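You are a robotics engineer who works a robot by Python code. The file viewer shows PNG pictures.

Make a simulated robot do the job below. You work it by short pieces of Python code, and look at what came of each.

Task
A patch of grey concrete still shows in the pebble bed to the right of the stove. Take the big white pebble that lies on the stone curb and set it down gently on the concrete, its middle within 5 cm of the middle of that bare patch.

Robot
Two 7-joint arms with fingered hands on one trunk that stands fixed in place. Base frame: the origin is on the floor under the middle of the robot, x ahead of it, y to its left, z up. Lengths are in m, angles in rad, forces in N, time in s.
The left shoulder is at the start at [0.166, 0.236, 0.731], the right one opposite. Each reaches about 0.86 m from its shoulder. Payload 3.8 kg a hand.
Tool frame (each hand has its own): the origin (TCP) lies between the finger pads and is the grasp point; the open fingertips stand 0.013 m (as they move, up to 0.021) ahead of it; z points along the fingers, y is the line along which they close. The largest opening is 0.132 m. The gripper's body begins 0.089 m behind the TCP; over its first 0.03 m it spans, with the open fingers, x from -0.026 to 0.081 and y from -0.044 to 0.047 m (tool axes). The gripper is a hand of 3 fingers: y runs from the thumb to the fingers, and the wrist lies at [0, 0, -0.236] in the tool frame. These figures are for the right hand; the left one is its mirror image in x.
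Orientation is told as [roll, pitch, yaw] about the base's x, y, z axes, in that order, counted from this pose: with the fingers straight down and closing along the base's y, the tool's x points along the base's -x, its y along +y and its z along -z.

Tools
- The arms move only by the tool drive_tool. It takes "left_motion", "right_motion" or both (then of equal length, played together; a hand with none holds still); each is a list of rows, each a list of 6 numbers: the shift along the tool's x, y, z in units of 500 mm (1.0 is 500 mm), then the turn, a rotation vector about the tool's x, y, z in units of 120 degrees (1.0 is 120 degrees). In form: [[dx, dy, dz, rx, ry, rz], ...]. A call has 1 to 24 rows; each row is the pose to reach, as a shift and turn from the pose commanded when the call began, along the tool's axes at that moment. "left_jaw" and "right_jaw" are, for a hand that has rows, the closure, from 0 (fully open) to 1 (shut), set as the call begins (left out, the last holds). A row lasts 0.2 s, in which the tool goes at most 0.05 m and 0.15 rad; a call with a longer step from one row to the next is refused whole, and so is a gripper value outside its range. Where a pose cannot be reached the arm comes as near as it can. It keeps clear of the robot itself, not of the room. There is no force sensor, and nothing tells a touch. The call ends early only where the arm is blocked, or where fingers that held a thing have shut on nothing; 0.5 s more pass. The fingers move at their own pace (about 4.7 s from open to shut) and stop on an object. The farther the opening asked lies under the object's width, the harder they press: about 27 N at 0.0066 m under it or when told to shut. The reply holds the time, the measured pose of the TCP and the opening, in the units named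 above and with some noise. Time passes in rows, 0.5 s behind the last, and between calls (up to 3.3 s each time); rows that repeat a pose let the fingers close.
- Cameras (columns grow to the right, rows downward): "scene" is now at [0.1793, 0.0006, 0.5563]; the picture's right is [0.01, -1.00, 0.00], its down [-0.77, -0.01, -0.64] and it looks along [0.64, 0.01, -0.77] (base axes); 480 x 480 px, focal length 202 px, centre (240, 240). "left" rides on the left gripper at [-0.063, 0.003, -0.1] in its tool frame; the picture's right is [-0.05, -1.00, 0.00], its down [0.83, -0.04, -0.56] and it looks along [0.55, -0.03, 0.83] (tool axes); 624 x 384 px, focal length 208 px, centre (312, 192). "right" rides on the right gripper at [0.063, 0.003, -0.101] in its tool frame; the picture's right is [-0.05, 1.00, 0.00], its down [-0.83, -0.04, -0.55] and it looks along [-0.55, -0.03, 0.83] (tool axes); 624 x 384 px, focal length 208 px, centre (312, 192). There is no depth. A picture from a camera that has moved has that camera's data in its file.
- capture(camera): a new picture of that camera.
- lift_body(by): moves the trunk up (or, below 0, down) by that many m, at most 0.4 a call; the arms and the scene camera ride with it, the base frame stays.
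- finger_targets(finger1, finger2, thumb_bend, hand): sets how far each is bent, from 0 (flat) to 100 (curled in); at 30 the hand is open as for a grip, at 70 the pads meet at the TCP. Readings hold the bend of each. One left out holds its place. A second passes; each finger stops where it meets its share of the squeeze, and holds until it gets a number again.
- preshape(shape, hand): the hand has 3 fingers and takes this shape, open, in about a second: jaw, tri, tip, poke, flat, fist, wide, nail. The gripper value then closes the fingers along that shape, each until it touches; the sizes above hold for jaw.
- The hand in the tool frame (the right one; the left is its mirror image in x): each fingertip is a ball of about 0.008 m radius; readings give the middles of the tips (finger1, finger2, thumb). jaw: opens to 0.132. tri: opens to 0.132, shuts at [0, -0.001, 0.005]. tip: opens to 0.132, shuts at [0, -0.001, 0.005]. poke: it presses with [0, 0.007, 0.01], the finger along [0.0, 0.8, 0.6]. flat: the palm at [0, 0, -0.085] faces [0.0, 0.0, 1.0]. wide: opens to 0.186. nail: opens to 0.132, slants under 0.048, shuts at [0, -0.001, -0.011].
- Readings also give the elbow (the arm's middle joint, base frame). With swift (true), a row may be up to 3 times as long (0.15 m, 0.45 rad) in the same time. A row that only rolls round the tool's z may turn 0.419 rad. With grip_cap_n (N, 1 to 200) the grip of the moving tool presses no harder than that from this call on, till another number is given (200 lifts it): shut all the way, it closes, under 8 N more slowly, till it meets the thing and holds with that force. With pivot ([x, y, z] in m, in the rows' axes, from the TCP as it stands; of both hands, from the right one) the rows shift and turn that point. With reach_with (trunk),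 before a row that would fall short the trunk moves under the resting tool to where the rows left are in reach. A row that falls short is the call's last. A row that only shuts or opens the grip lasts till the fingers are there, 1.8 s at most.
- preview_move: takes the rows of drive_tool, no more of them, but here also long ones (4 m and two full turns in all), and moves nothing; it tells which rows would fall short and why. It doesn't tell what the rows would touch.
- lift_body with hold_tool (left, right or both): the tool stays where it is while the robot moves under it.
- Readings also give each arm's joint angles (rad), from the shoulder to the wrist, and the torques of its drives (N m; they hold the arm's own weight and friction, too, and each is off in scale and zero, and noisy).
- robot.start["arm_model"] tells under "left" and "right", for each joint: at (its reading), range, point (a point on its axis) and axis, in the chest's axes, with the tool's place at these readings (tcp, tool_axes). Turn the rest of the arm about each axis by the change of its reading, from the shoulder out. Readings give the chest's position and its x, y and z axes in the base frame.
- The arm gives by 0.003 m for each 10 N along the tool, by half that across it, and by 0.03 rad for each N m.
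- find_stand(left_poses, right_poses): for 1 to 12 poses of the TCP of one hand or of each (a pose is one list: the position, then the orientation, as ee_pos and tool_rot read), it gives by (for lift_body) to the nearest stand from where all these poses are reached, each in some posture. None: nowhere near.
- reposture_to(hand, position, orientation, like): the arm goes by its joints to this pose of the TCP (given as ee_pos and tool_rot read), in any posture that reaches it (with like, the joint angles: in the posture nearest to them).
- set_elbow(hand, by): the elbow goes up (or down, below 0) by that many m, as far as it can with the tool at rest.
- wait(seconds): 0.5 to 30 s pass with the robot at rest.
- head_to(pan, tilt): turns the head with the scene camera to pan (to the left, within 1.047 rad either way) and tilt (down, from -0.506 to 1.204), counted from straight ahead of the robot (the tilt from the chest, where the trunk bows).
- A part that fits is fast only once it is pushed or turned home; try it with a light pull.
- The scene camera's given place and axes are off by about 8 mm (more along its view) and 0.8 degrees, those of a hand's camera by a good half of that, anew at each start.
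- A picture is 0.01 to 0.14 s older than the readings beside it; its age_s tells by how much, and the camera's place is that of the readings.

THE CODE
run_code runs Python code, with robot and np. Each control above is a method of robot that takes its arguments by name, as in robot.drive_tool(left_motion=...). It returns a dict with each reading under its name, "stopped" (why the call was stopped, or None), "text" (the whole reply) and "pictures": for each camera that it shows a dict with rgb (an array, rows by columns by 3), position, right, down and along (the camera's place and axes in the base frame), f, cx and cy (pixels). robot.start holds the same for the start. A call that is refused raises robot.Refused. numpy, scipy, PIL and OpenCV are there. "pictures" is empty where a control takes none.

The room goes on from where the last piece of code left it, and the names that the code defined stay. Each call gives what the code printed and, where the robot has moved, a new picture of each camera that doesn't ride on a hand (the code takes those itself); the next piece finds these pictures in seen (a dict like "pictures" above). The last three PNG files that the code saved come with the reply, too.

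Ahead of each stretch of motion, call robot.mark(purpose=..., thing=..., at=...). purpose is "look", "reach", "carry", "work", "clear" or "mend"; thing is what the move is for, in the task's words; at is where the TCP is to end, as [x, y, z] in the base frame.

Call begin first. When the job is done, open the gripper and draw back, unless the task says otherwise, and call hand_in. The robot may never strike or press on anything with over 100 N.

Request:
begin()

```text
The code runs in /workdir/runs/start0.
time: 0.0
left_ee_pos: [0.5658, 0.101, 0.369]
left_tool_rot: [0.001, 0.0, -0.001]
left_finger_gap: 0.1318
left_shape: jaw
left_bend: [30.0, 30.0, 30.0]
left_fingertips: [[-0.0116, 0.0741, 0.0048], [0.0124, 0.0731, 0.0055], [-0.0009, -0.0757, 0.0045]]
left_joint angles: [1.721, 0.878, -0.99, 1.763, -1.993, 1.639, -0.38]
left_joint torques: [13.7, 4.16, 5.81, 1.8, 0.07, 0.08, 0.09]
left_elbow: [0.4313, 0.3665, 0.5962]
right_ee_pos: [0.4604, -0.282, 0.4749]
right_tool_rot: [-0.003, -0.001, -0.001]
right_finger_gap: 0.132
right_shape: jaw
right_bend: [30.0, 30.0, 30.0]
right_fingertips: [[0.0115, 0.074, 0.0052], [-0.0131, 0.0742, 0.0047], [-0.0004, -0.0745, 0.0038]]
right_joint angles: [1.189, 1.499, -0.318, 2.311, 1.477, -1.689, -0.492]
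right_joint torques: [6.7, 9.94, 5.93, 0.45, 0.17, 0.0, -0.08]
right_elbow: [0.2917, -0.5321, 0.6787]
trunk travel left (down, up): [-0.048, 0.433]
chest position: [0.1233, 0.0006, 0.7449]
chest axes: [[0.6814, -0.0001, -0.7319], [0.0002, 1.0, 0.0], [0.7319, -0.0001, 0.6814]]
head pan, tilt: [0.009, 0.874]
at 0 s; pictures: scene
```

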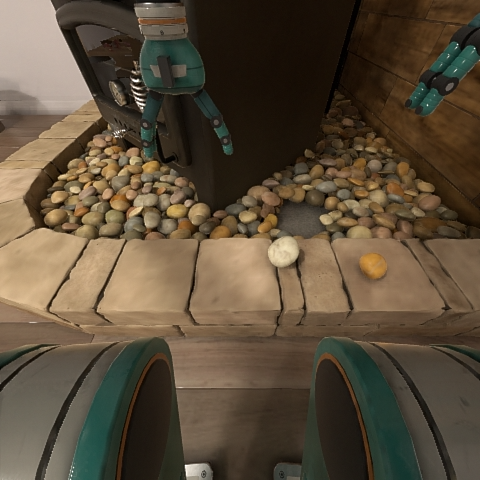

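```python
from PIL import Image
import numpy as np
print(robot.start.keys())
print(robot.start['arm_model'])
P={}
for c in ['scene','left','right']:
    r=robot.capture(camera=c)
    p=r['pictures'][c]; P[c]=p
    print(c,{k:v for k,v in p.items() if k!='rgb'})
    im=Image.fromarray(p['rgb']); im=im.resize((im.width*2,im.height*2),Image.LANCZOS); im.save(f'{c}0.png')
print(r['text'])
```

```text
dict_keys(['stopped', 'text', 'time', 'left_ee_pos', 'left_tool_rot', 'left_finger_gap', 'left_shape', 'left_bend', 'left_fingertips', 'left_joint angles', 'left_joint torques', 'left_elbow', 'right_ee_pos', 'right_tool_rot', 'right_finger_gap', 'right_shape', 'right_bend', 'right_fingertips', 'right_joint angles', 'right_joint torques', 'right_elbow', 'trunk travel left (down, up)', 'chest position', 'chest axes', 'head pan, tilt', 'pictures', 'arm_model'])
{'left': {'at': [1.72159, 0.8772, -0.98908, 1.76331, -1.99334, 1.63817, -0.38013], 'range': [[-1.15192, 2.96706], [-0.40143, 2.56563], [-2.56563, 2.56563], [0.03491, 2.51327], [-2.86234, 2.86234], [-2.00713, 2.00713], [-3.00197, 3.00197]], 'point': [[0.02, 0.1739, 0.0], [0.0402, 0.236, 0.0224], [0.1203, 0.2828, 0.0496], [0.3182, 0.3669, 0.1243], [0.3636, 0.2879, 0.1648], [0.4047, 0.1004, 0.2289], [0.4449, 0.1004, 0.1914]], 'axis': [[0.0, -0.9553, -0.2955], [-0.1502, -0.2922, 0.9445], [-0.8285, -0.4841, -0.2815], [0.4219, -0.209, -0.8822], [-0.2029, 0.9266, -0.3166], [0.6329, 0.3708, 0.6797], [-0.7318, 0.0, 0.6815]], 'slides': [False, False, False, False, False, False, False], 'tcp': [0.5776, 0.1004, 0.0678], 'tool_axes': [[-0.6815, 0.0002, -0.7318], [0.0001, 1.0, 0.0001], [0.7318, 0.0, -0.6815]]}, 'right': {'at': [1.18927, 1.49906, -0.31713, 2.31012, 1.47655, -1.68896, -0.49218], 'range': [[-1.15192, 2.96706], [-0.40143, 2.56563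], [-2.56563, 2.56563], [0.03491, 2.51327], [-2.86234, 2.86234], [-2.00713, 2.00713], [-3.00197, 3.00197]], 'point': [[0.02, -0.1739, 0.0], [0.0389, -0.2391, 0.0122], [0.0715, -0.3291, 0.0264], [0.1661, -0.529, 0.0802], [0.2081, -0.4592, 0.1377], [0.2553, -0.2821, 0.2233], [0.2956, -0.2821, 0.1859]], 'axis': [[0.0, -0.9553, 0.2955], [-0.3723, -0.2743, -0.8867], [0.3372, -0.93, 0.1461], [-0.7055, -0.1469, 0.6933], [0.2334, 0.8756, 0.423], [0.5998, -0.472, 0.6461], [0.7326, -0.001, -0.6807]], 'slides': [False, False, False, False, False, False, False], 'tcp': [0.4285, -0.2823, 0.0625], 'tool_axes': [[-0.6807, -0.0006, -0.7326], [0.0003, 1.0, -0.0011], [0.7326, -0.001, -0.6807]]}}
scene {'position': array([0.1793, 0.0006, 0.5563]), 'right': array([ 0.008, -1.   ,  0.   ]), 'down': array([-0.7674, -0.0061, -0.6411]), 'along': array([ 0.6411,  0.0051, -0.7674]), 'f': 202.5, 'cx': 240.0, 'cy': 240.0, 'age_s': 0.04}
left {'position': array([0.6287, 0.1032, 0.4685]), 'right': array([ 5.090e-02, -9.987e-01, -1.000e-04]), 'down': array([-0.8304, -0.0425,  0.5555]), 'along': array([-0.5548, -0.0282, -0.8315]), 'f': 207.7, 'cx': 312.0, 'cy': 192.0, 'age_s': 0.038}
right {'position': array([ 0.3978, -0.2799,  0.574 ]), 'right': array([5.100e-02, 9.987e-01, 6.000e-04]), 'down': array([ 0.8303, -0.0426,  0.5556]), 'along': array([ 0.5549, -0.0279, -0.8314]), 'f': 207.7, 'cx': 312.0, 'cy': 192.0, 'age_s': 0.033}
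taken
at 0 s; pictures: scene0.png, left0.png, right0.png
```

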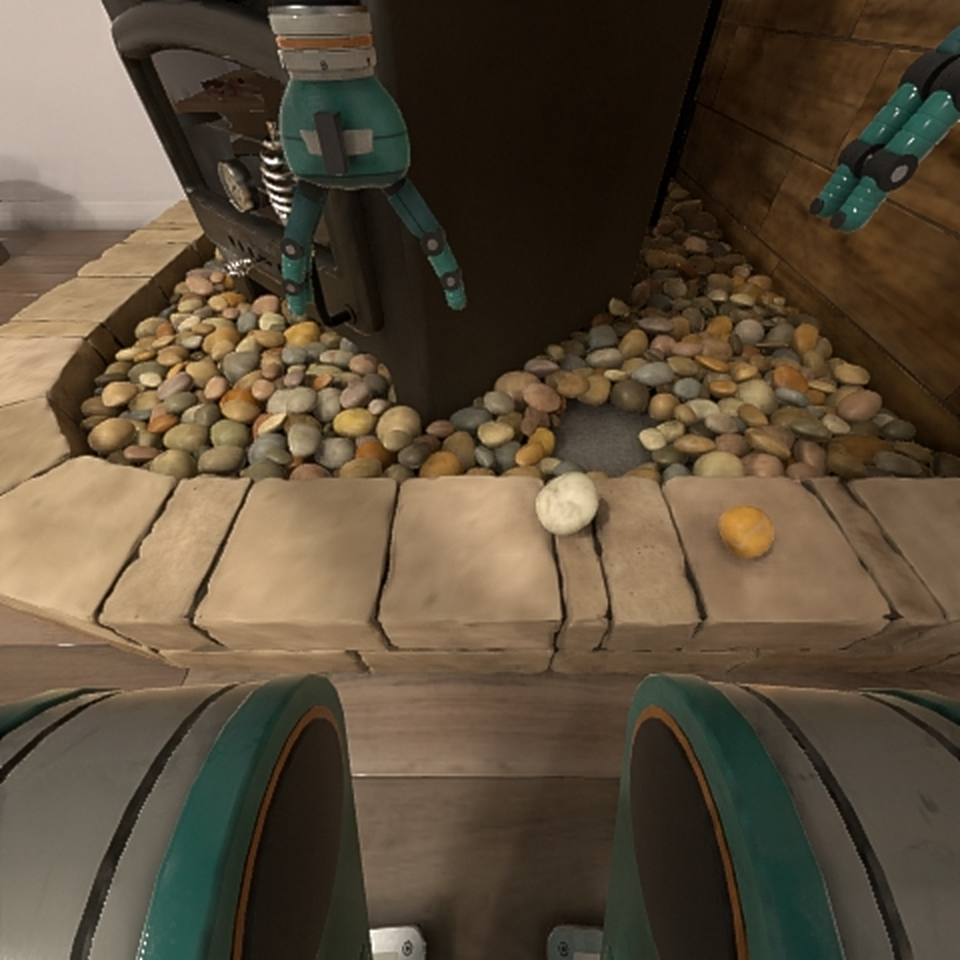

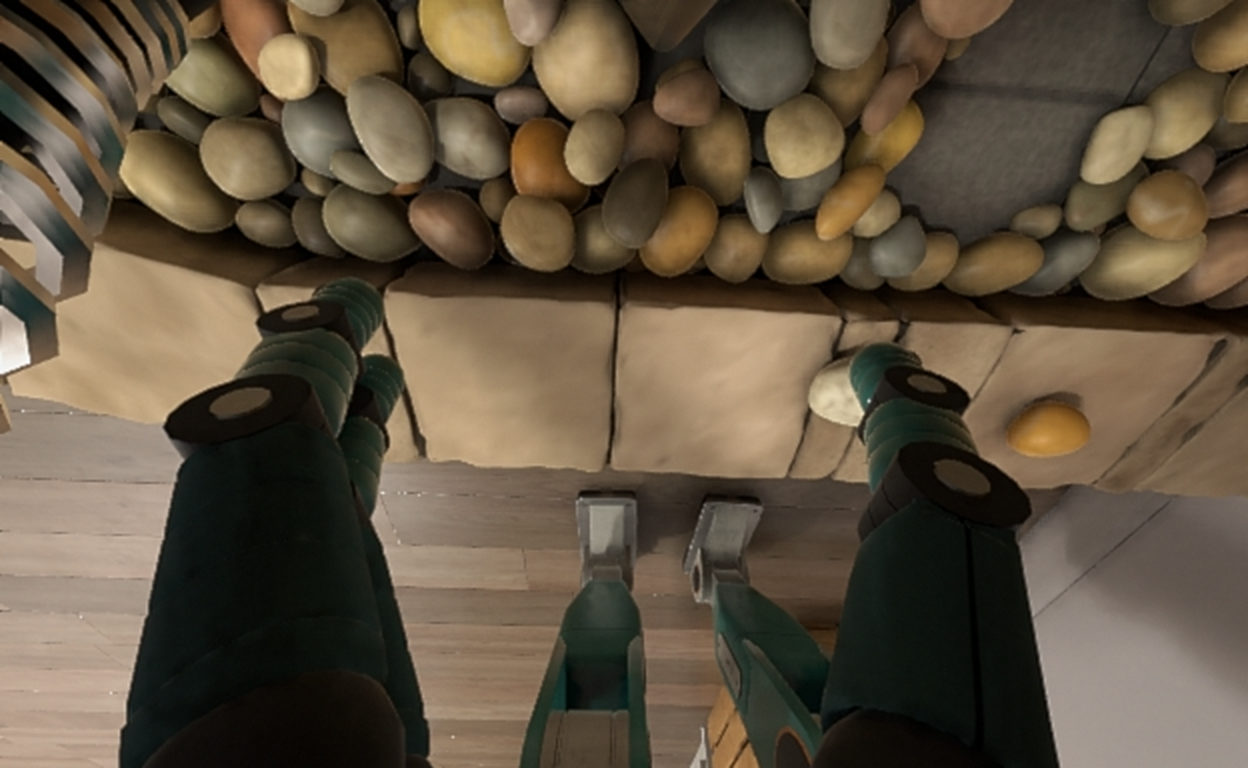

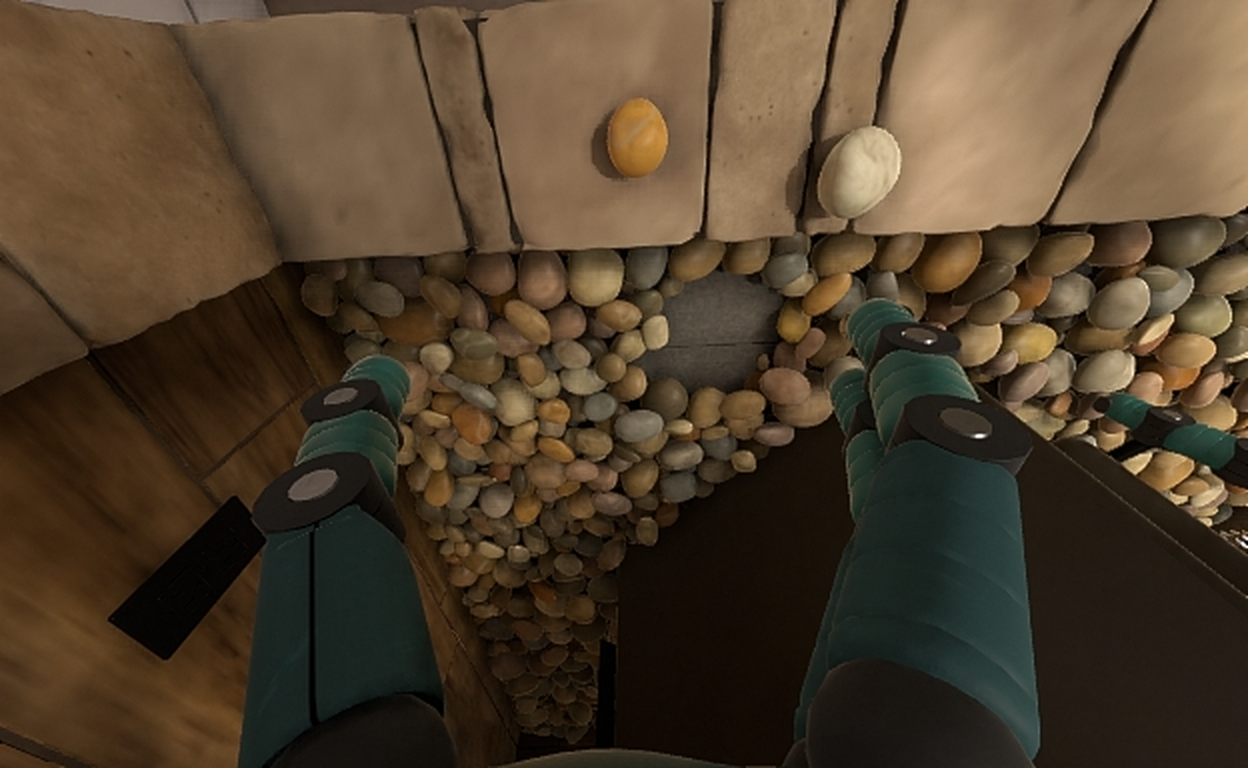

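```python
def ray(p,u,v):
    d=p['along']+p['right']*(u-p['cx'])/p['f']+p['down']*(v-p['cy'])/p['f']
    return np.array(p['position']),d/np.linalg.norm(d)
def tri(obs):
    A=np.zeros((3,3));b=np.zeros(3);R=[]
    for p,u,v in obs:
        o,d=ray(p,u,v);M=np.eye(3)-np.outer(d,d);A+=M;b+=M@o;R.append((o,M))
    x=np.linalg.solve(A,b)
    return x.round(4),[round(float(np.linalg.norm(M@(x-o))),4) for o,M in R]
def onz(p,u,v,z):
    o,d=ray(p,u,v);return (o+d*(z-o[2])/d[2]).round(4)
def proj(p,x):
    d=np.array(x)-p['position'];z=d@p['along'];return np.array([p['cx']+p['f']*(d@p['right'])/z,p['cy']+p['f']*(d@p['down'])/z])
def crop(p,box,s,name):
    im=Image.fromarray(p['rgb']).crop(box);im=im.resize((im.width*s,im.height*s),Image.BICUBIC);im.save(name)
S,L,Rr=P['scene'],P['left'],P['right']
print('white',tri([(S,567/2,503/2),(Rr,859/2,172/2)]))
print('orange',tri([(S,747/2,531/2),(Rr,637/2,137/2),(L,1048/2,428/2)]))
print('curb corner',tri([(S,398/2,482/2),(Rr,1047/2,222/2),(L,619/2,305/2)]))
print('curb corner2',tri([(S,663/2,485/2),(Rr,703/2,233/2),(L,1013/2,331/2)]))
print('light pebble',tri([(S,652/2,439/2),(Rr,655/2,332/2),(L,1116/2,144/2)]))
print('yellow pebble',tri([(S,541/2,441/2),(Rr,794/2,320/2),(L,889/2,135/2)]))
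crop(S,(240,170,360,290),8,'a.png');crop(Rr,(290,40,470,220),6,'b.png');crop(L,(390,0,624,230),4,'c.png')
```

```text
white (array([ 0.4501, -0.0924,  0.1963]), [0.0024, 0.0024])
orange (array([ 0.4164, -0.2741,  0.1936]), [0.0054, 0.0041, 0.002])
curb corner (array([0.5026, 0.1035, 0.1709]), [0.0044, 0.0044, 0.0029])
curb corner2 (array([ 0.4963, -0.2148,  0.1727]), [0.0063, 0.005, 0.0027])
light pebble (array([ 0.6245, -0.255 ,  0.123 ]), [0.0025, 0.0014, 0.0018])
yellow pebble (array([ 0.6207, -0.0883,  0.1204]), [0.0009, 0.0012, 0.0007])
at 0 s; pictures: a.png, b.png, c.png
```

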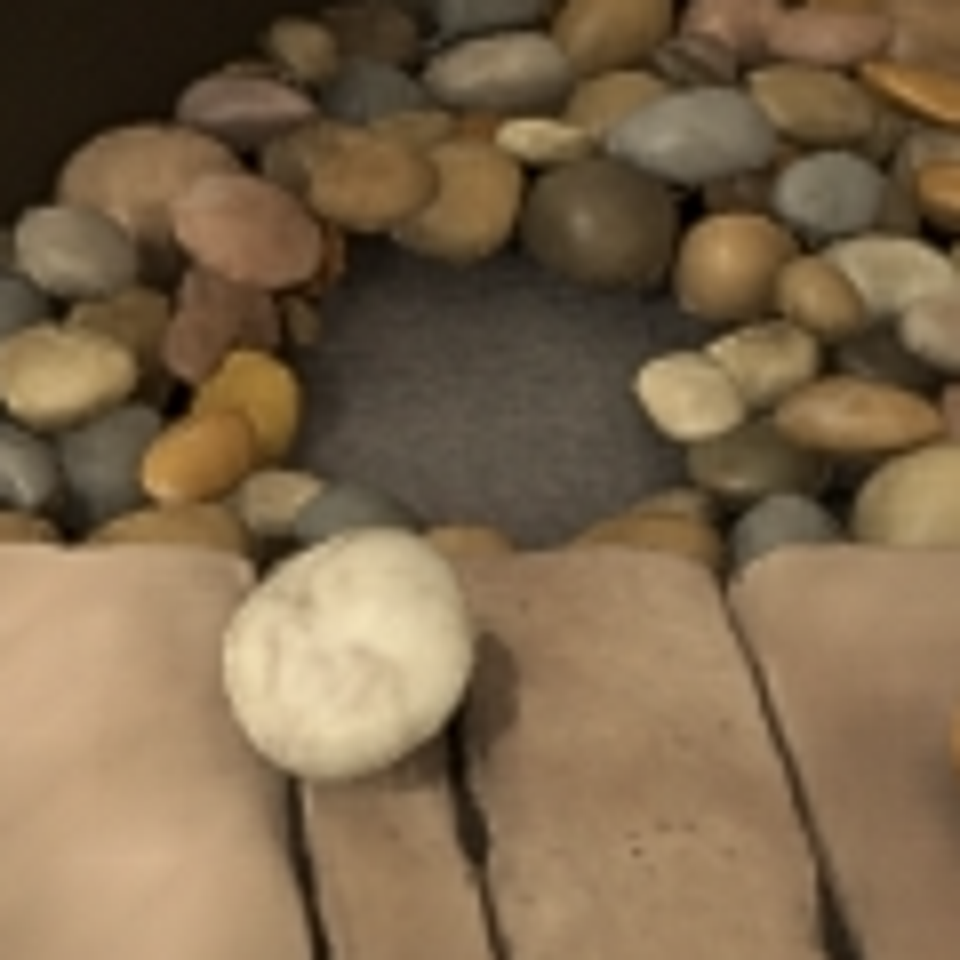

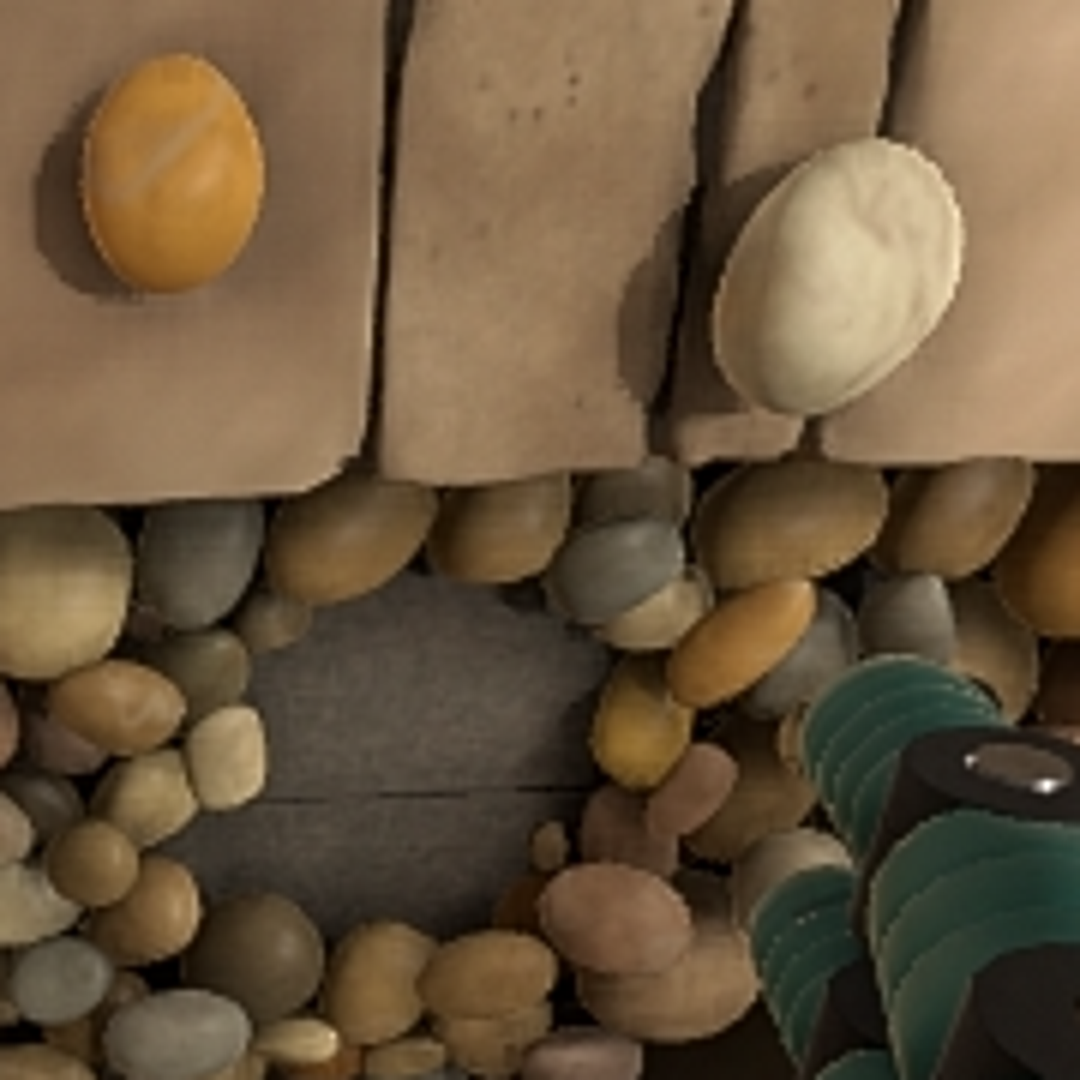

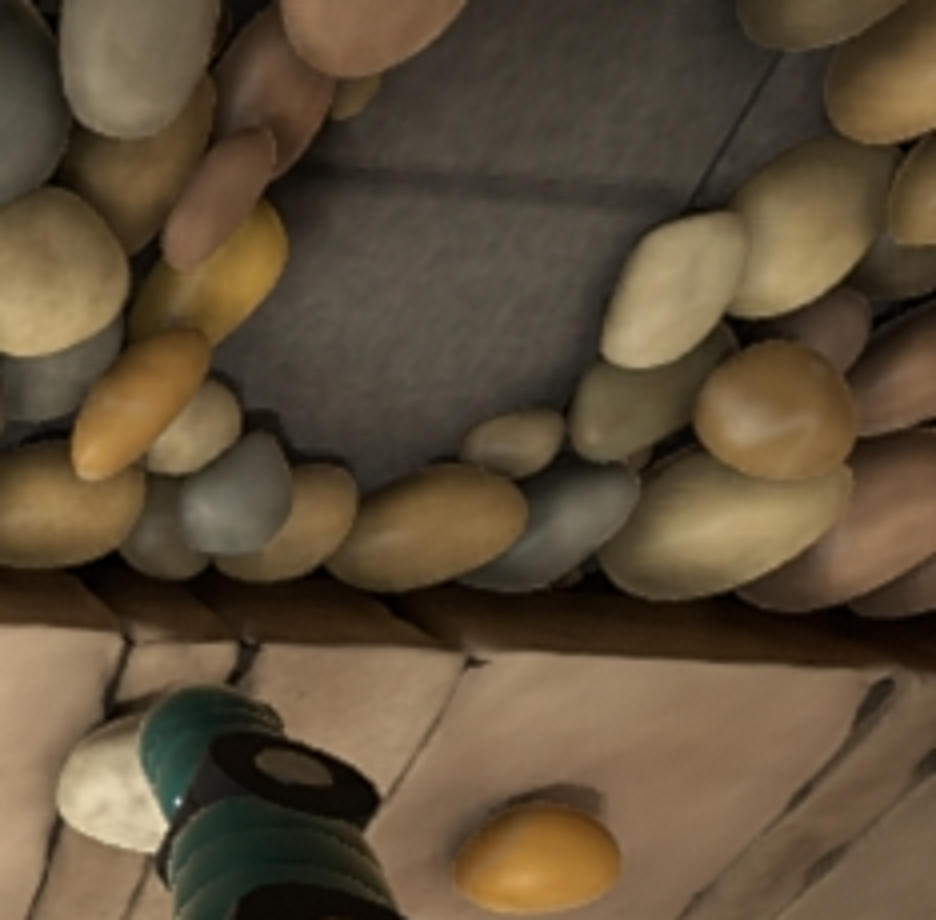

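```python
from scipy.optimize import least_squares
from scipy.spatial.transform import Rotation as Rot
import cv2
a=lambda x,y:(240+x/8,170+y/8)
b=lambda x,y:(290+x/6,40+y/6)
c=lambda x,y:(390+x/4,y/4)
h=lambda x,y:(x/2,y/2)
M={
'white':dict(S=a(347,652),R=b(838,276)),
'orange':dict(S=h(747,531),R=b(173,173),L=c(538,857)),
'light':dict(S=a(690,395),R=b(226,757),L=c(675,289)),
'orng2':dict(S=a(198,456),R=b(741,644),L=c(141,403)),
'tanball':dict(S=a(857,416),R=b(116,707),L=c(775,409)),
'grey':dict(R=b(617,572),L=c(236,494)),
'brownE':dict(R=b(351,537),L=c(428,527)),
'small':dict(R=b(274,620),L=c(513,442)),
'pink':dict(S=a(247,230),R=b(614,918)),
'dark':dict(S=a(600,222),R=b(254,957)),
'tan3':dict(S=a(371,180),R=b(489,974)),
'tiny':dict(S=a(543,140),R=b(295,1040)),
'bluegrey':dict(S=a(692,134),R=b(177,1033)),
'bg2':dict(S=a(829,194),R=b(61,979)),
'pinkflat':dict(R=b(692,790),L=c(219,197)),
'biglight':dict(S=h(719,466),R=h(595,277),L=h(1142,260)),
'yel':dict(S=h(355,422),R=h(1029,342),L=h(474,30)),
'cc':dict(S=h(398,482),R=h(1047,222),L=h(619,305)),
'orngbig':dict(S=h(441,467),R=h(947,261),L=h(678,230)),
}
def adj(p,x):
    q=dict(p);Rm=Rot.from_rotvec(x[3:]).as_matrix()
    q['position']=p['position']+x[:3]
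    for k in ['right','down','along']:q[k]=Rm@p[k]
    return q
C0=dict(S=S,R=Rr,L=L);names=list(M)
X0=np.concatenate([np.zeros(18)]+[tri([(C0[k],*uv) for k,uv in M[n].items()])[0] for n in names])
sig=np.array([.006]*3+[.012]*3+([.003]*3+[.007]*3)*2)
def res(x):
    C={k:adj(C0[k],x[6*i:6*i+6]) for i,k in enumerate('SRL')}
    r=[x[:18]/sig]
    for j,n in enumerate(names):
        for k,uv in M[n].items(): r.append((proj(C[k],x[18+3*j:21+3*j])-uv)/0.6)
    return np.concatenate(r)
o=least_squares(res,X0,loss='soft_l1');print(o.x[:18].reshape(3,6).round(4),np.abs(o.fun[18:]).max())
C={k:adj(C0[k],o.x[6*i:6*i+6]) for i,k in enumerate('SRL')}
for j,n in enumerate(names):print(n,o.x[18+3*j:21+3*j].round(4))
for z in [.06,.07,.08,.09,.1,.11]:
    print(z,onz(C['R'],*b(270,800),z),onz(C['R'],*b(585,789),z),onz(C['L'],*c(690,197),z),onz(C['L'],*c(300,168),z))
outR=[b(*q) for q in [(410,572),(490,585),(550,590),(610,650),(590,740),(580,810),(530,850),(495,925),(400,920),(325,925),(260,890),(200,890),(165,850),(220,815),(268,760),(250,680),(310,625)]]
pts=np.array([onz(C['R'],*q,0.105) for q in outR]);m=cv2.moments(pts[:,:2].astype(np.float32));print(m['m10']/m['m00'],m['m01']/m['m00'],pts.min(0),pts.max(0))
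wR=[b(*q) for q in [(870,138),(920,155),(955,200),(962,245),(945,305),(900,360),(850,400),(805,415),(760,403),(725,365),(713,315),(725,260),(760,205),(815,158)]]
wS=[a(*q) for q in [(380,528),(430,542),(462,585),(473,645),(455,705),(405,752),(335,778),(275,765),(235,720),(222,660),(240,605),(300,552)]]
for k,w in [('R',wR),('S',wS)]:
    pts=np.array([onz(C[k],*q,0.196) for q in w]);print(cv2.fitEllipse((pts[:,:2]*1000).astype(np.float32)))
```

```text
[[ 0.0115 -0.0028 -0.0029  0.0111  0.0062 -0.0062]
 [-0.0012 -0.0008  0.0001 -0.0002  0.0002 -0.001 ]
 [-0.0002  0.0016  0.0006 -0.004  -0.0006  0.0021]] 4.151254706644636
white [ 0.4508 -0.0919  0.1979]
orange [ 0.4175 -0.2726  0.1952]
light [ 0.6248 -0.255   0.1235]
orng2 [ 0.5794 -0.0666  0.1397]
tanball [ 0.5903 -0.2965  0.1452]
grey [ 0.5491 -0.116   0.1395]
brownE [ 0.5368 -0.2092  0.1278]
small [ 0.5696 -0.235   0.1167]
pink [ 0.6985 -0.0943  0.1417]
dark [ 0.7229 -0.2434  0.1249]
tan3 [ 0.7204 -0.1453  0.1484]
tiny [ 0.762  -0.2255  0.1367]
bluegrey [ 0.7433 -0.2786  0.1518]
bg2 [ 0.7168 -0.328   0.1433]
pinkflat [ 0.6423 -0.0714  0.1369]
biglight [ 0.5482 -0.3191  0.1368]
yel [0.6638 0.2008 0.1243]
cc [0.5039 0.1014 0.175 ]
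orngbig [0.5514 0.0567 0.1339]
0.06 [ 0.6799 -0.2307  0.06  ] [ 0.6818 -0.0843  0.06  ] [ 0.6558 -0.3042  0.06  ] [ 0.6567 -0.1407  0.06  ]
0.07 [ 0.6744 -0.2316  0.07  ] [ 0.6762 -0.0881  0.07  ] [ 0.6551 -0.2942  0.07  ] [ 0.656  -0.1347  0.07  ]
0.08 [ 0.6689 -0.2326  0.08  ] [ 0.6707 -0.0919  0.08  ] [ 0.6544 -0.2842  0.08  ] [ 0.6553 -0.1287  0.08  ]
0.09 [ 0.6634 -0.2336  0.09  ] [ 0.6651 -0.0957  0.09  ] [ 0.6538 -0.2742  0.09  ] [ 0.6546 -0.1227  0.09  ]
0.1 [ 0.6579 -0.2345  0.1   ] [ 0.6596 -0.0996  0.1   ] [ 0.6531 -0.2642  0.1   ] [ 0.6539 -0.1167  0.1   ]
0.11 [ 0.6524 -0.2355  0.11  ] [ 0.654  -0.1034  0.11  ] [ 0.6524 -0.2542  0.11  ] [ 0.6532 -0.1107  0.11  ]
0.6446343448536255 -0.1781064098548538 [ 0.5587 -0.2807  0.105 ] [ 0.7252 -0.1009  0.105 ]
((452.8345642089844, -91.34063720703125), (63.73299026489258, 66.59490966796875), 79.8099136352539)
((454.6125183105469, -93.38912963867188), (62.71479797363281, 90.84214782714844), 58.43950271606445)
at 0 s; pictures: none, as the robot has not moved
```

```python
wL=[c(*q) for q in [(135,712),(95,728),(68,757),(57,790),(68,822),(100,843),(140,851)]]
def ell_res(x,obs):
    cen=x[:3];ax=x[3:6];Rm=Rot.from_euler('z',x[6]).as_matrix();r=[]
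    for p,w in obs:
        for q in w:
            o_,d=ray(p,*q);o2=Rm.T@(o_-cen)/ax;d2=Rm.T@d/ax;d2/=np.linalg.norm(d2)
            r.append((np.linalg.norm(o2-(o2@d2)*d2)-1)*30)
    return np.array(r)
for y0 in [0,0.7,-0.7]:
    e=least_squares(ell_res,[.451,-.092,.197,.037,.03,.023,y0],args=([(C['R'],wR),(C['S'],wS),(C['L'],wL)],),x_scale=[.01]*6+[1]);print(e.x.round(4),e.fun.std())
# stove edges
print('stove front corner',tri([(C['S'],*h(432,420)),(C['L'],*h(662,50))]))
for q in [(432,420),(500,378),(560,340),(610,305),(645,275)]:print('S',onz(C['S'],*h(*q),0.13))
for q in [(830,420),(760,465),(690,505),(622,550)]:print('R',onz(C['R'],*h(*q),0.13))
print('curb pts',tri([(C['S'],*a(662,832)),(C['R'],*b(537,115))]),tri([(C['S'],*a(523,603)),(C['R'],*b(580,402))]),tri([(C['S'],*a(728,590)),(C['R'],*b(368,450)),(C['L'],*c(472,662))]))
print(robot.find_stand(right_poses=[[.451,-.092,.197,0,0,0],[.645,-.178,.13,0,0,0],[.55,-.13,.27,0,0,0]]))
```

```text
[ 0.4521 -0.0923  0.1964  0.0355  0.0296  0.0296 -0.7644] 1.9909638015249382
[ 0.4521 -0.0923  0.1964  0.0296  0.0355  0.0296  0.8064] 1.9909638013413318
[ 0.4521 -0.0923  0.1964  0.0355  0.0296  0.0296 -0.7644] 1.9909638017661213
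stove front corner (array([0.6604, 0.0792, 0.13  ]), [0.0017, 0.0017])
S [0.6609 0.0776 0.13  ]
S [ 0.7658 -0.0307  0.13  ]
S [ 0.8817 -0.1474  0.13  ]
S [ 1.0124 -0.2679  0.13  ]
S [ 1.1494 -0.376   0.13  ]
R [ 0.7665 -0.0183  0.13  ]
R [ 0.8471 -0.1027  0.13  ]
R [ 0.9303 -0.2029  0.13  ]
R [ 1.0422 -0.3177  0.13  ]
curb pts (array([ 0.4094, -0.1724,  0.1746]), [0.001, 0.001]) (array([ 0.4837, -0.1506,  0.1775]), [0.0004, 0.0004]) (array([ 0.4954, -0.2145,  0.1716]), [0.0026, 0.0024, 0.0019])
{'stopped': None, 'text': 'by: None', 'by': None, 'pictures': {}}
at 0 s; pictures: scene
```

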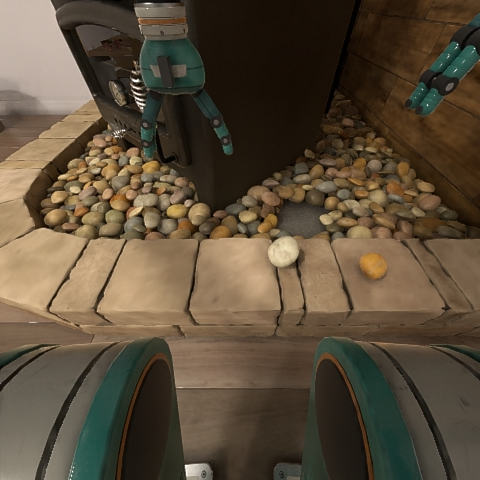

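```python
R0=np.diag([-1.,1,-1])
def Rtool(rpy):return Rot.from_euler('xyz',rpy).as_matrix()@R0
def rpy_of(Rm):return Rot.from_matrix(Rm@R0.T).as_euler('xyz')
def orient(yaw,tilt,az=0):
    # lean: fingers point toward azimuth az by tilt
    axis=np.array([np.sin(az),-np.cos(az),0])
    return Rot.from_rotvec(axis*tilt).as_matrix()@Rtool([0,0,yaw])
for yaw in [-.5,0,.4,.8]:
  for t in [0,.15,.3,.45]:
    r=list(rpy_of(orient(yaw,t)))
    print(yaw,t,[robot.find_stand(right_poses=[p+r])['by'] for p in [[.451,-.092,.197],[.645,-.178,.13],[.55,-.13,.27]]])
def ell_res2(x,obs):
    cen=x[:3];ax=x[3:6];Rm=Rot.from_euler('xyz',[x[7],x[8],x[6]]).as_matrix();r=[]
    for p,w in obs:
        for q in w:
            o_,d=ray(p,*q);o2=Rm.T@(o_-cen)/ax;d2=Rm.T@d/ax;d2/=np.linalg.norm(d2)
            r.append((np.linalg.norm(o2-(o2@d2)*d2)-1)*30)
    return np.array(r+[x[7]*3,x[8]*3])
e=least_squares(ell_res2,[.451,-.092,.197,.037,.03,.023,-.6,0,0],args=([(C['R'],wR),(C['S'],wS),(C['L'],wL)],),x_scale=[.01]*6+[1]*3);print(e.x.round(4),e.fun.round(1))
```

```text
-0.5 0 [0.0, None, 0.0]
-0.5 0.15 [0.0, 0.0, 0.0]
-0.5 0.3 [0.0, 0.0, 0.0]
-0.5 0.45 [0.0, 0.0, 0.0]
0 0 [0.0, None, 0.0]
0 0.15 [0.0, 0.0, 0.0]
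0 0.3 [0.0, 0.0, 0.0]
0 0.45 [0.0, 0.0, 0.0]
0.4 0 [0.0, None, 0.0]
0.4 0.15 [0.0, 0.0, 0.0]
0.4 0.3 [0.0, 0.0, 0.0]
0.4 0.45 [0.0, 0.0, 0.0]
0.8 0 [0.0, None, 0.0]
0.8 0.15 [0.0, 0.0, 0.0]
0.8 0.3 [0.0, 0.0, 0.0]
0.8 0.45 [0.0, 0.0, 0.0]
[ 0.4513 -0.0921  0.1979  0.0367  0.0309  0.0233 -0.8456 -0.0982 -0.4071] [-0.8 -2.1 -1.5 -0.4  0.1 -1.2 -0.2  0.4 -0.5 -0.4  0.5  0.5 -0.4 -0.8
  0.5  0.6 -0.8 -0.5  0.6  0.1  0.6  0.3 -0.2  0.8  1.2 -0.2 -0.2 -0.
 -0.7  0.3  1.6  1.3  0.6 -0.3 -1.2]
at 0 s; pictures: scene
```

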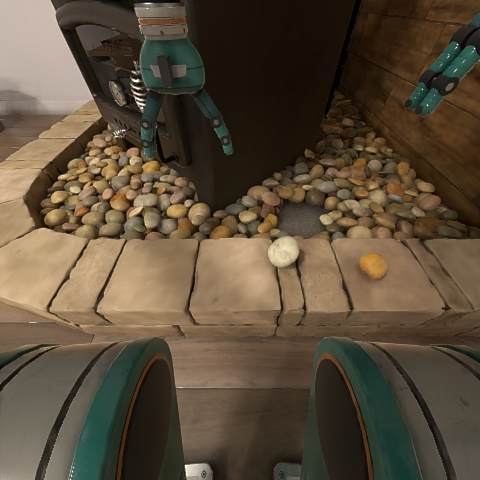

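```python
from scipy.spatial.transform import Slerp
cmd_p=np.array(robot.start['right_ee_pos']);cmd_R=Rtool([0,0,0])
def row(p,Rm,p0=None,Rc=None):
    p0=cmd_p if p0 is None else p0;Rc=cmd_R if Rc is None else Rc
    return [float(v) for v in list(Rc.T@(np.array(p)-p0)/0.5)+list(Rot.from_matrix(Rc.T@Rm).as_rotvec()/np.radians(120))]
def ease(n):
    t=np.arange(1,n+1)/n;return 0.5-0.5*np.cos(np.pi*t)
def bez(pts,s):
    q=[np.array(p,float) for p in pts]
    while len(q)>1:q=[(1-s)*q[i]+s*q[i+1] for i in range(len(q)-1)]
    return q[0]
def path(ctrl,R1,n):
    sl=Slerp([0,1],Rot.from_matrix([cmd_R,R1]))
    return [(bez([cmd_p]+list(ctrl),s),sl(min(s,1)).as_matrix()) for s in ease(n)]
def show(r):
    print('stopped',r['stopped'])
    for k in r:
        if k.startswith('right') or k in('time','chest position','left_ee_pos'):print(k,r[k])
def go(poses,**kw):
    global cmd_p,cmd_R
    r=robot.drive_tool(right_motion=[row(*q) for q in poses],**kw)
    cmd_p,cmd_R=np.array(poses[-1][0]),poses[-1][1]
    show(r);return r
yaw=-0.75;tilt=0.2
Rg=orient(yaw,tilt,yaw)
peb=np.array([.4513,-.0921,.1975])
pre=peb-Rg[:,2]*0.085
for yp in [-.75,-.4,0]:
    Rp=orient(yp,tilt,yp)
    print(yp,robot.preview_move(right_motion=[row(pre,Rg),row(peb,Rg),row(peb+[0,0,.07],Rg),row([.64,-.178,.24],Rp),row([.645,-.178,.125],Rp)])['text'])
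print(pre,rpy_of(Rg))
```

```text
-0.75 every row is in reach
right fingertips at the last pose, as now bent (base frame): [[0.688, -0.117, 0.117], [0.705, -0.133, 0.122], [0.595, -0.234, 0.121]]
-0.4 every row is in reach
right fingertips at the last pose, as now bent (base frame): [[0.664, -0.106, 0.117], [0.686, -0.115, 0.122], [0.617, -0.248, 0.121]]
0 every row is in reach
right fingertips at the last pose, as now bent (base frame): [[0.634, -0.105, 0.117], [0.658, -0.105, 0.122], [0.646, -0.254, 0.121]]
[ 0.43894405 -0.08058924  0.28080566] [ 5.55111512e-17 -2.00000000e-01 -7.50000000e-01]
at 0 s; pictures: scene
```

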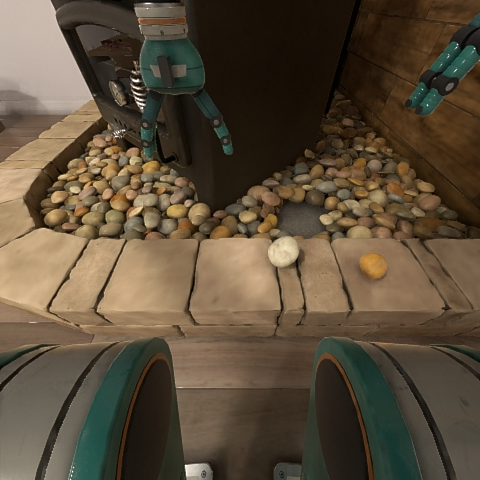

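```python
robot.mark(purpose='reach',thing='big white pebble',at=[float(v) for v in peb+[0,0,.005]])
r=go(path([pre-Rg[:,2]*0.08+[0,-.02,0],pre],Rg,11),right_jaw=0.25)
R1=robot.capture(camera='right')['pictures']['right'];L1=robot.capture(camera='left')['pictures']['left'];S1=robot.capture(camera='scene')['pictures']['scene']
crop(R1,(0,0,624,384),2,'a.png');crop(S1,(200,120,360,300),6,'b.png');print(proj(R1,peb)*2)
```

```text
stopped None
time 2.5
left_ee_pos [0.5658, 0.101, 0.369]
right_ee_pos [0.4391, -0.0795, 0.2802]
right_tool_rot [0.001, -0.203, -0.755]
right_finger_gap 0.0971
right_shape jaw
right_bend [40.0, 40.0, 41.0]
right_fingertips [[0.0116, 0.0572, 0.0048], [-0.0115, 0.0573, 0.0048], [0.0005, -0.0589, 0.0038]]
right_joint angles [1.4, 0.693, -1.105, 2.037, 0.604, -1.812, 0.658]
right_joint torques [9.22, 2.25, 5.06, 3.55, -0.07, -0.16, -0.03]
right_elbow [0.3635, -0.3419, 0.4944]
right joints allow a turn about the tool's z of [2.793, -4.538]
chest position [0.1233, 0.0006, 0.745]
[622.56722984 273.75012624]
at 3 s; pictures: scene, a.png, b.png
```

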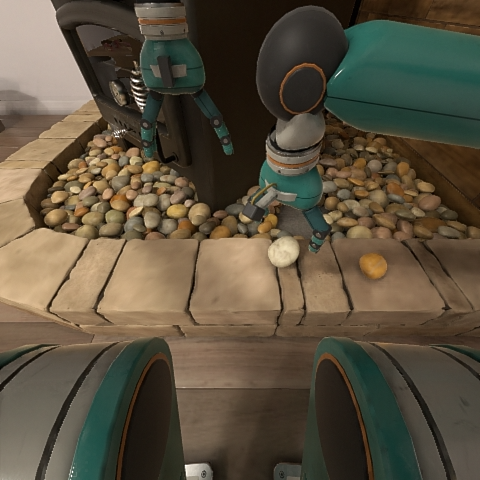

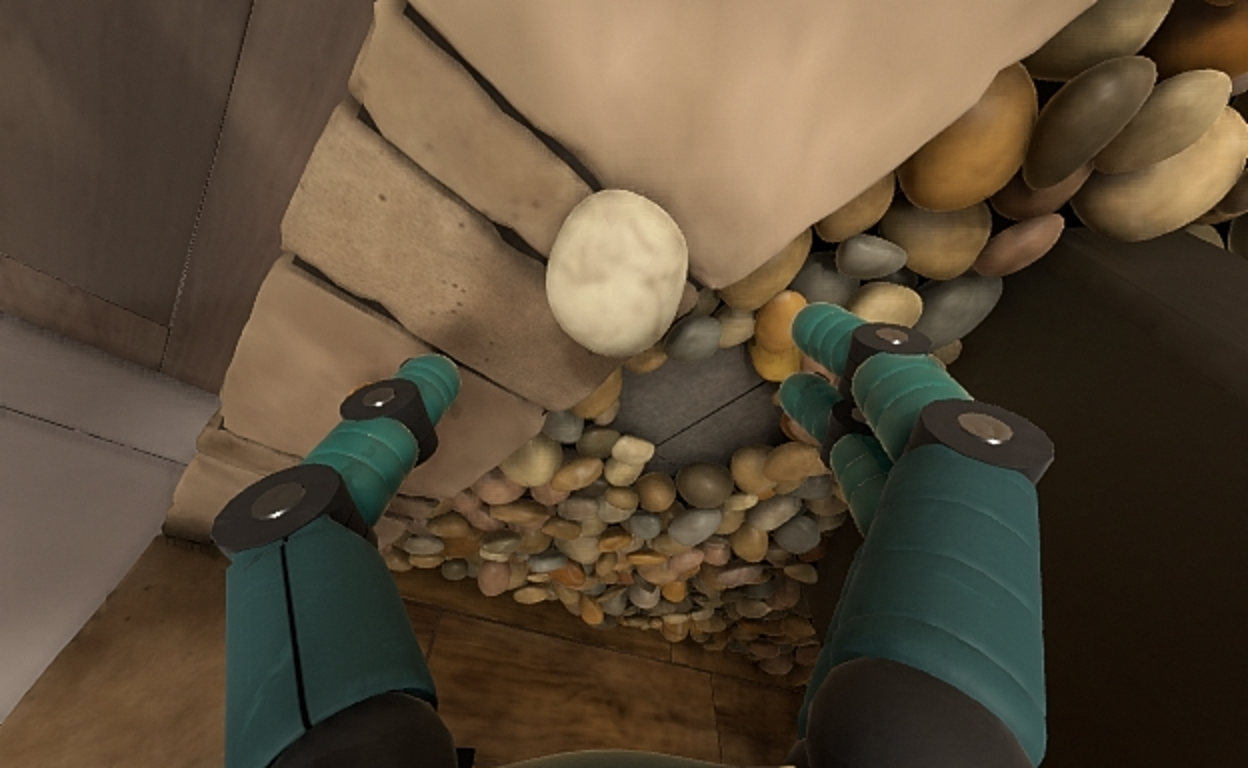

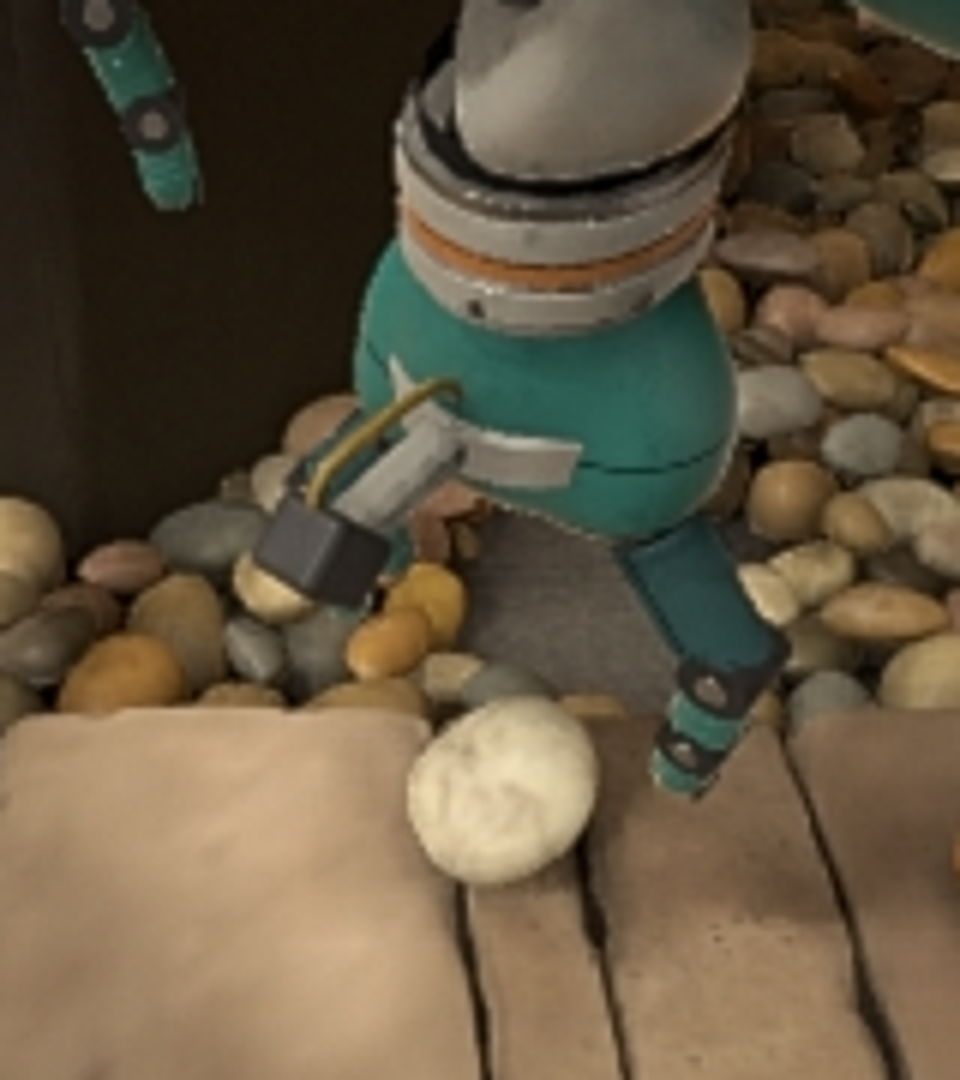

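```python
wR1=[h(*q) for q in [(612,189),(650,200),(678,226),(688,262),(680,305),(657,342),(620,357),(583,346),(556,318),(546,280),(553,243),(577,206)]]
e=least_squares(ell_res2,[.451,-.092,.197,.037,.03,.023,-.6,0,0],args=([(C['R'],wR),(C['S'],wS),(C['L'],wL),(R1,wR1),(R1,wR1)],),x_scale=[.01]*6+[1]*3);print(e.x.round(4),e.fun.round(1))
print(tri([(R1,*h(617,273)),(C['R'],*b(838,276))]),tri([(R1,*h(617,273)),(C['S'],*a(347,652))]))
print('curb',tri([(R1,*h(490,343)),(C['R'],*b(580,402))]),tri([(R1,*h(444,309)),(C['R'],*b(513,115))]),tri([(R1,*h(459,285)),(C['R'],*b(573,79))]),tri([(R1,*h(531,206)),(C['R'],*b(810,90))]))
for z in [.08,.09,.1,.11,.12]:
    print(z,onz(C['R'],*b(270,800),z),onz(C['R'],*b(585,789),z),onz(R1,*h(658,445),z),onz(R1,*h(765,382),z))
print('light',tri([(R1,*h(633,449)),(C['R'],*b(226,757)),(C['L'],*c(675,289))]),'dark',tri([(R1,*h(703,485)),(C['R'],*b(254,957))]))
crop(R1,(250,80,430,260),6,'a.png')
```

```text
[ 0.4507 -0.0931  0.1992  0.0365  0.0315  0.0238 -0.9472 -0.148  -0.4712] [-1.  -1.9 -1.   0.2  0.6 -0.7  0.3  0.9  0.1 -0.1  0.6  0.3 -0.8 -1.3
  0.2 -0.3 -2.2 -2.  -0.5 -0.3  1.   1.2  0.7  1.7  1.9  0.2  0.   0.2
 -0.1  1.2  2.3  0.9 -1.2 -0.4 -1.7 -0.7 -0.6 -1.2  0.2  0.3  0.   1.1
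  1.2  0.3 -0.1 -0.4 -1.7 -0.7 -0.6 -1.2  0.2  0.3  0.   1.1  1.2  0.3
 -0.1 -0.4 -1.4]
(array([ 0.4496, -0.0928,  0.1988]), [0.0009, 0.0009]) (array([ 0.4462, -0.0903,  0.2047]), [0.0002, 0.0002])
curb (array([ 0.4521, -0.1633,  0.2075]), [0.0247, 0.0247]) (array([ 0.407 , -0.1798,  0.1798]), [0.0027, 0.0027]) (array([ 0.4029, -0.1637,  0.1764]), [0.0004, 0.0004]) (array([ 0.4071, -0.1025,  0.1809]), [0.001, 0.001])
0.08 [ 0.6689 -0.2326  0.08  ] [ 0.6707 -0.0919  0.08  ] [ 0.6814 -0.272   0.08  ] [ 0.6825 -0.131   0.08  ]
0.09 [ 0.6634 -0.2336  0.09  ] [ 0.6651 -0.0957  0.09  ] [ 0.6709 -0.2632  0.09  ] [ 0.6719 -0.1271  0.09  ]
0.1 [ 0.6579 -0.2345  0.1   ] [ 0.6596 -0.0996  0.1   ] [ 0.6604 -0.2544  0.1   ] [ 0.6614 -0.1233  0.1   ]
0.11 [ 0.6524 -0.2355  0.11  ] [ 0.654  -0.1034  0.11  ] [ 0.6499 -0.2456  0.11  ] [ 0.6508 -0.1195  0.11  ]
0.12 [ 0.6469 -0.2365  0.12  ] [ 0.6485 -0.1072  0.12  ] [ 0.6394 -0.2369  0.12  ] [ 0.6403 -0.1157  0.12  ]
light (array([ 0.6242, -0.2553,  0.123 ]), [0.001, 0.0008, 0.0006]) dark (array([ 0.7185, -0.2442,  0.1297]), [0.0009, 0.0009])
at 3 s; pictures: a.png
```

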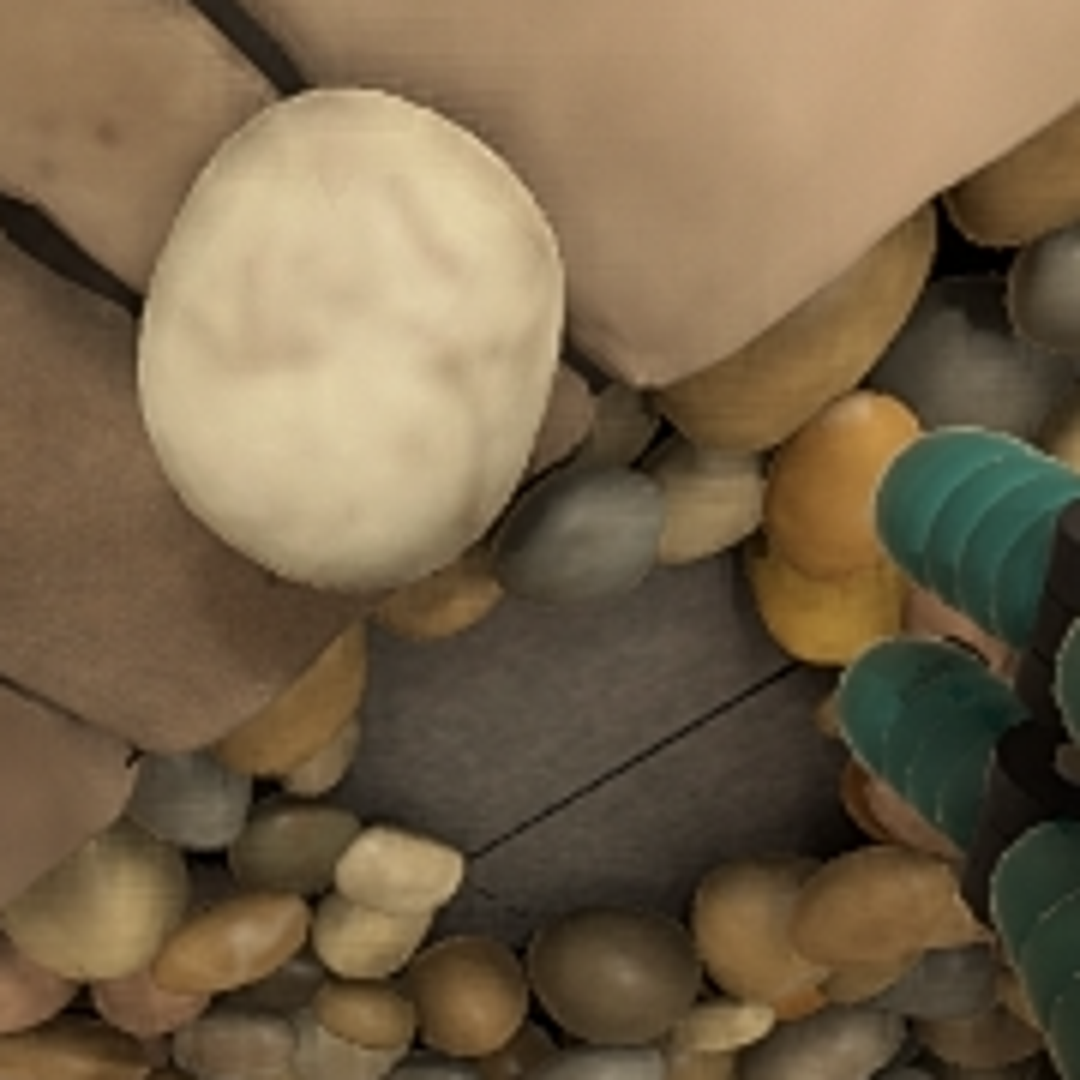

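```python
yaw=-0.87;Rg=orient(yaw,tilt,yaw)
g=np.array([.4495,-.0925,.1995])
robot.mark(purpose='reach',thing='big white pebble',at=[float(v) for v in g])
r=go(path([g],Rg,6))
if r['stopped'] is None:
    r=go([(g,Rg)],right_jaw=1.0,grip_cap_n=20)
R2=robot.capture(camera='right')['pictures']['right'];S2=robot.capture(camera='scene')['pictures']['scene']
crop(R2,(0,0,624,384),2,'a.png');crop(S2,(200,140,360,300),6,'b.png')
```

```text
stopped None
time 4.1
left_ee_pos [0.5658, 0.101, 0.369]
right_ee_pos [0.45, -0.0938, 0.1984]
right_tool_rot [-0.003, -0.198, -0.867]
right_finger_gap 0.0971
right_shape jaw
right_bend [40.0, 40.0, 41.0]
right_fingertips [[0.0116, 0.0572, 0.0048], [-0.0115, 0.0573, 0.0048], [0.0005, -0.0589, 0.0038]]
right_joint angles [1.326, 0.663, -1.141, 1.798, 0.52, -1.606, 0.67]
right_joint torques [8.85, 2.9, 4.5, 4.24, -0.05, 0.01, -0.07]
right_elbow [0.3406, -0.3432, 0.4806]
right joints allow a turn about the tool's z of [3.142, -4.538]
chest position [0.1233, 0.0006, 0.7448]
stopped None
time 6.6
left_ee_pos [0.5658, 0.101, 0.369]
right_ee_pos [0.4498, -0.0939, 0.198]
right_tool_rot [-0.002, -0.198, -0.867]
right_finger_gap 0.0506
right_shape jaw
right_bend [55.0, 57.0, 54.0]
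right_fingertips [[0.0117, 0.0337, 0.005], [-0.0125, 0.0297, 0.0053], [-0.0005, -0.0352, 0.0039]]
right_joint angles [1.325, 0.665, -1.141, 1.798, 0.518, -1.604, 0.67]
right_joint torques [9.26, 2.57, 4.83, 4.3, 0.01, -0.02, -0.07]
right_elbow [0.3406, -0.3432, 0.4806]
right joints allow a turn about the tool's z of [3.142, -4.538]
chest position [0.1234, 0.0006, 0.7448]
at 7 s; pictures: scene, a.png, b.png
```

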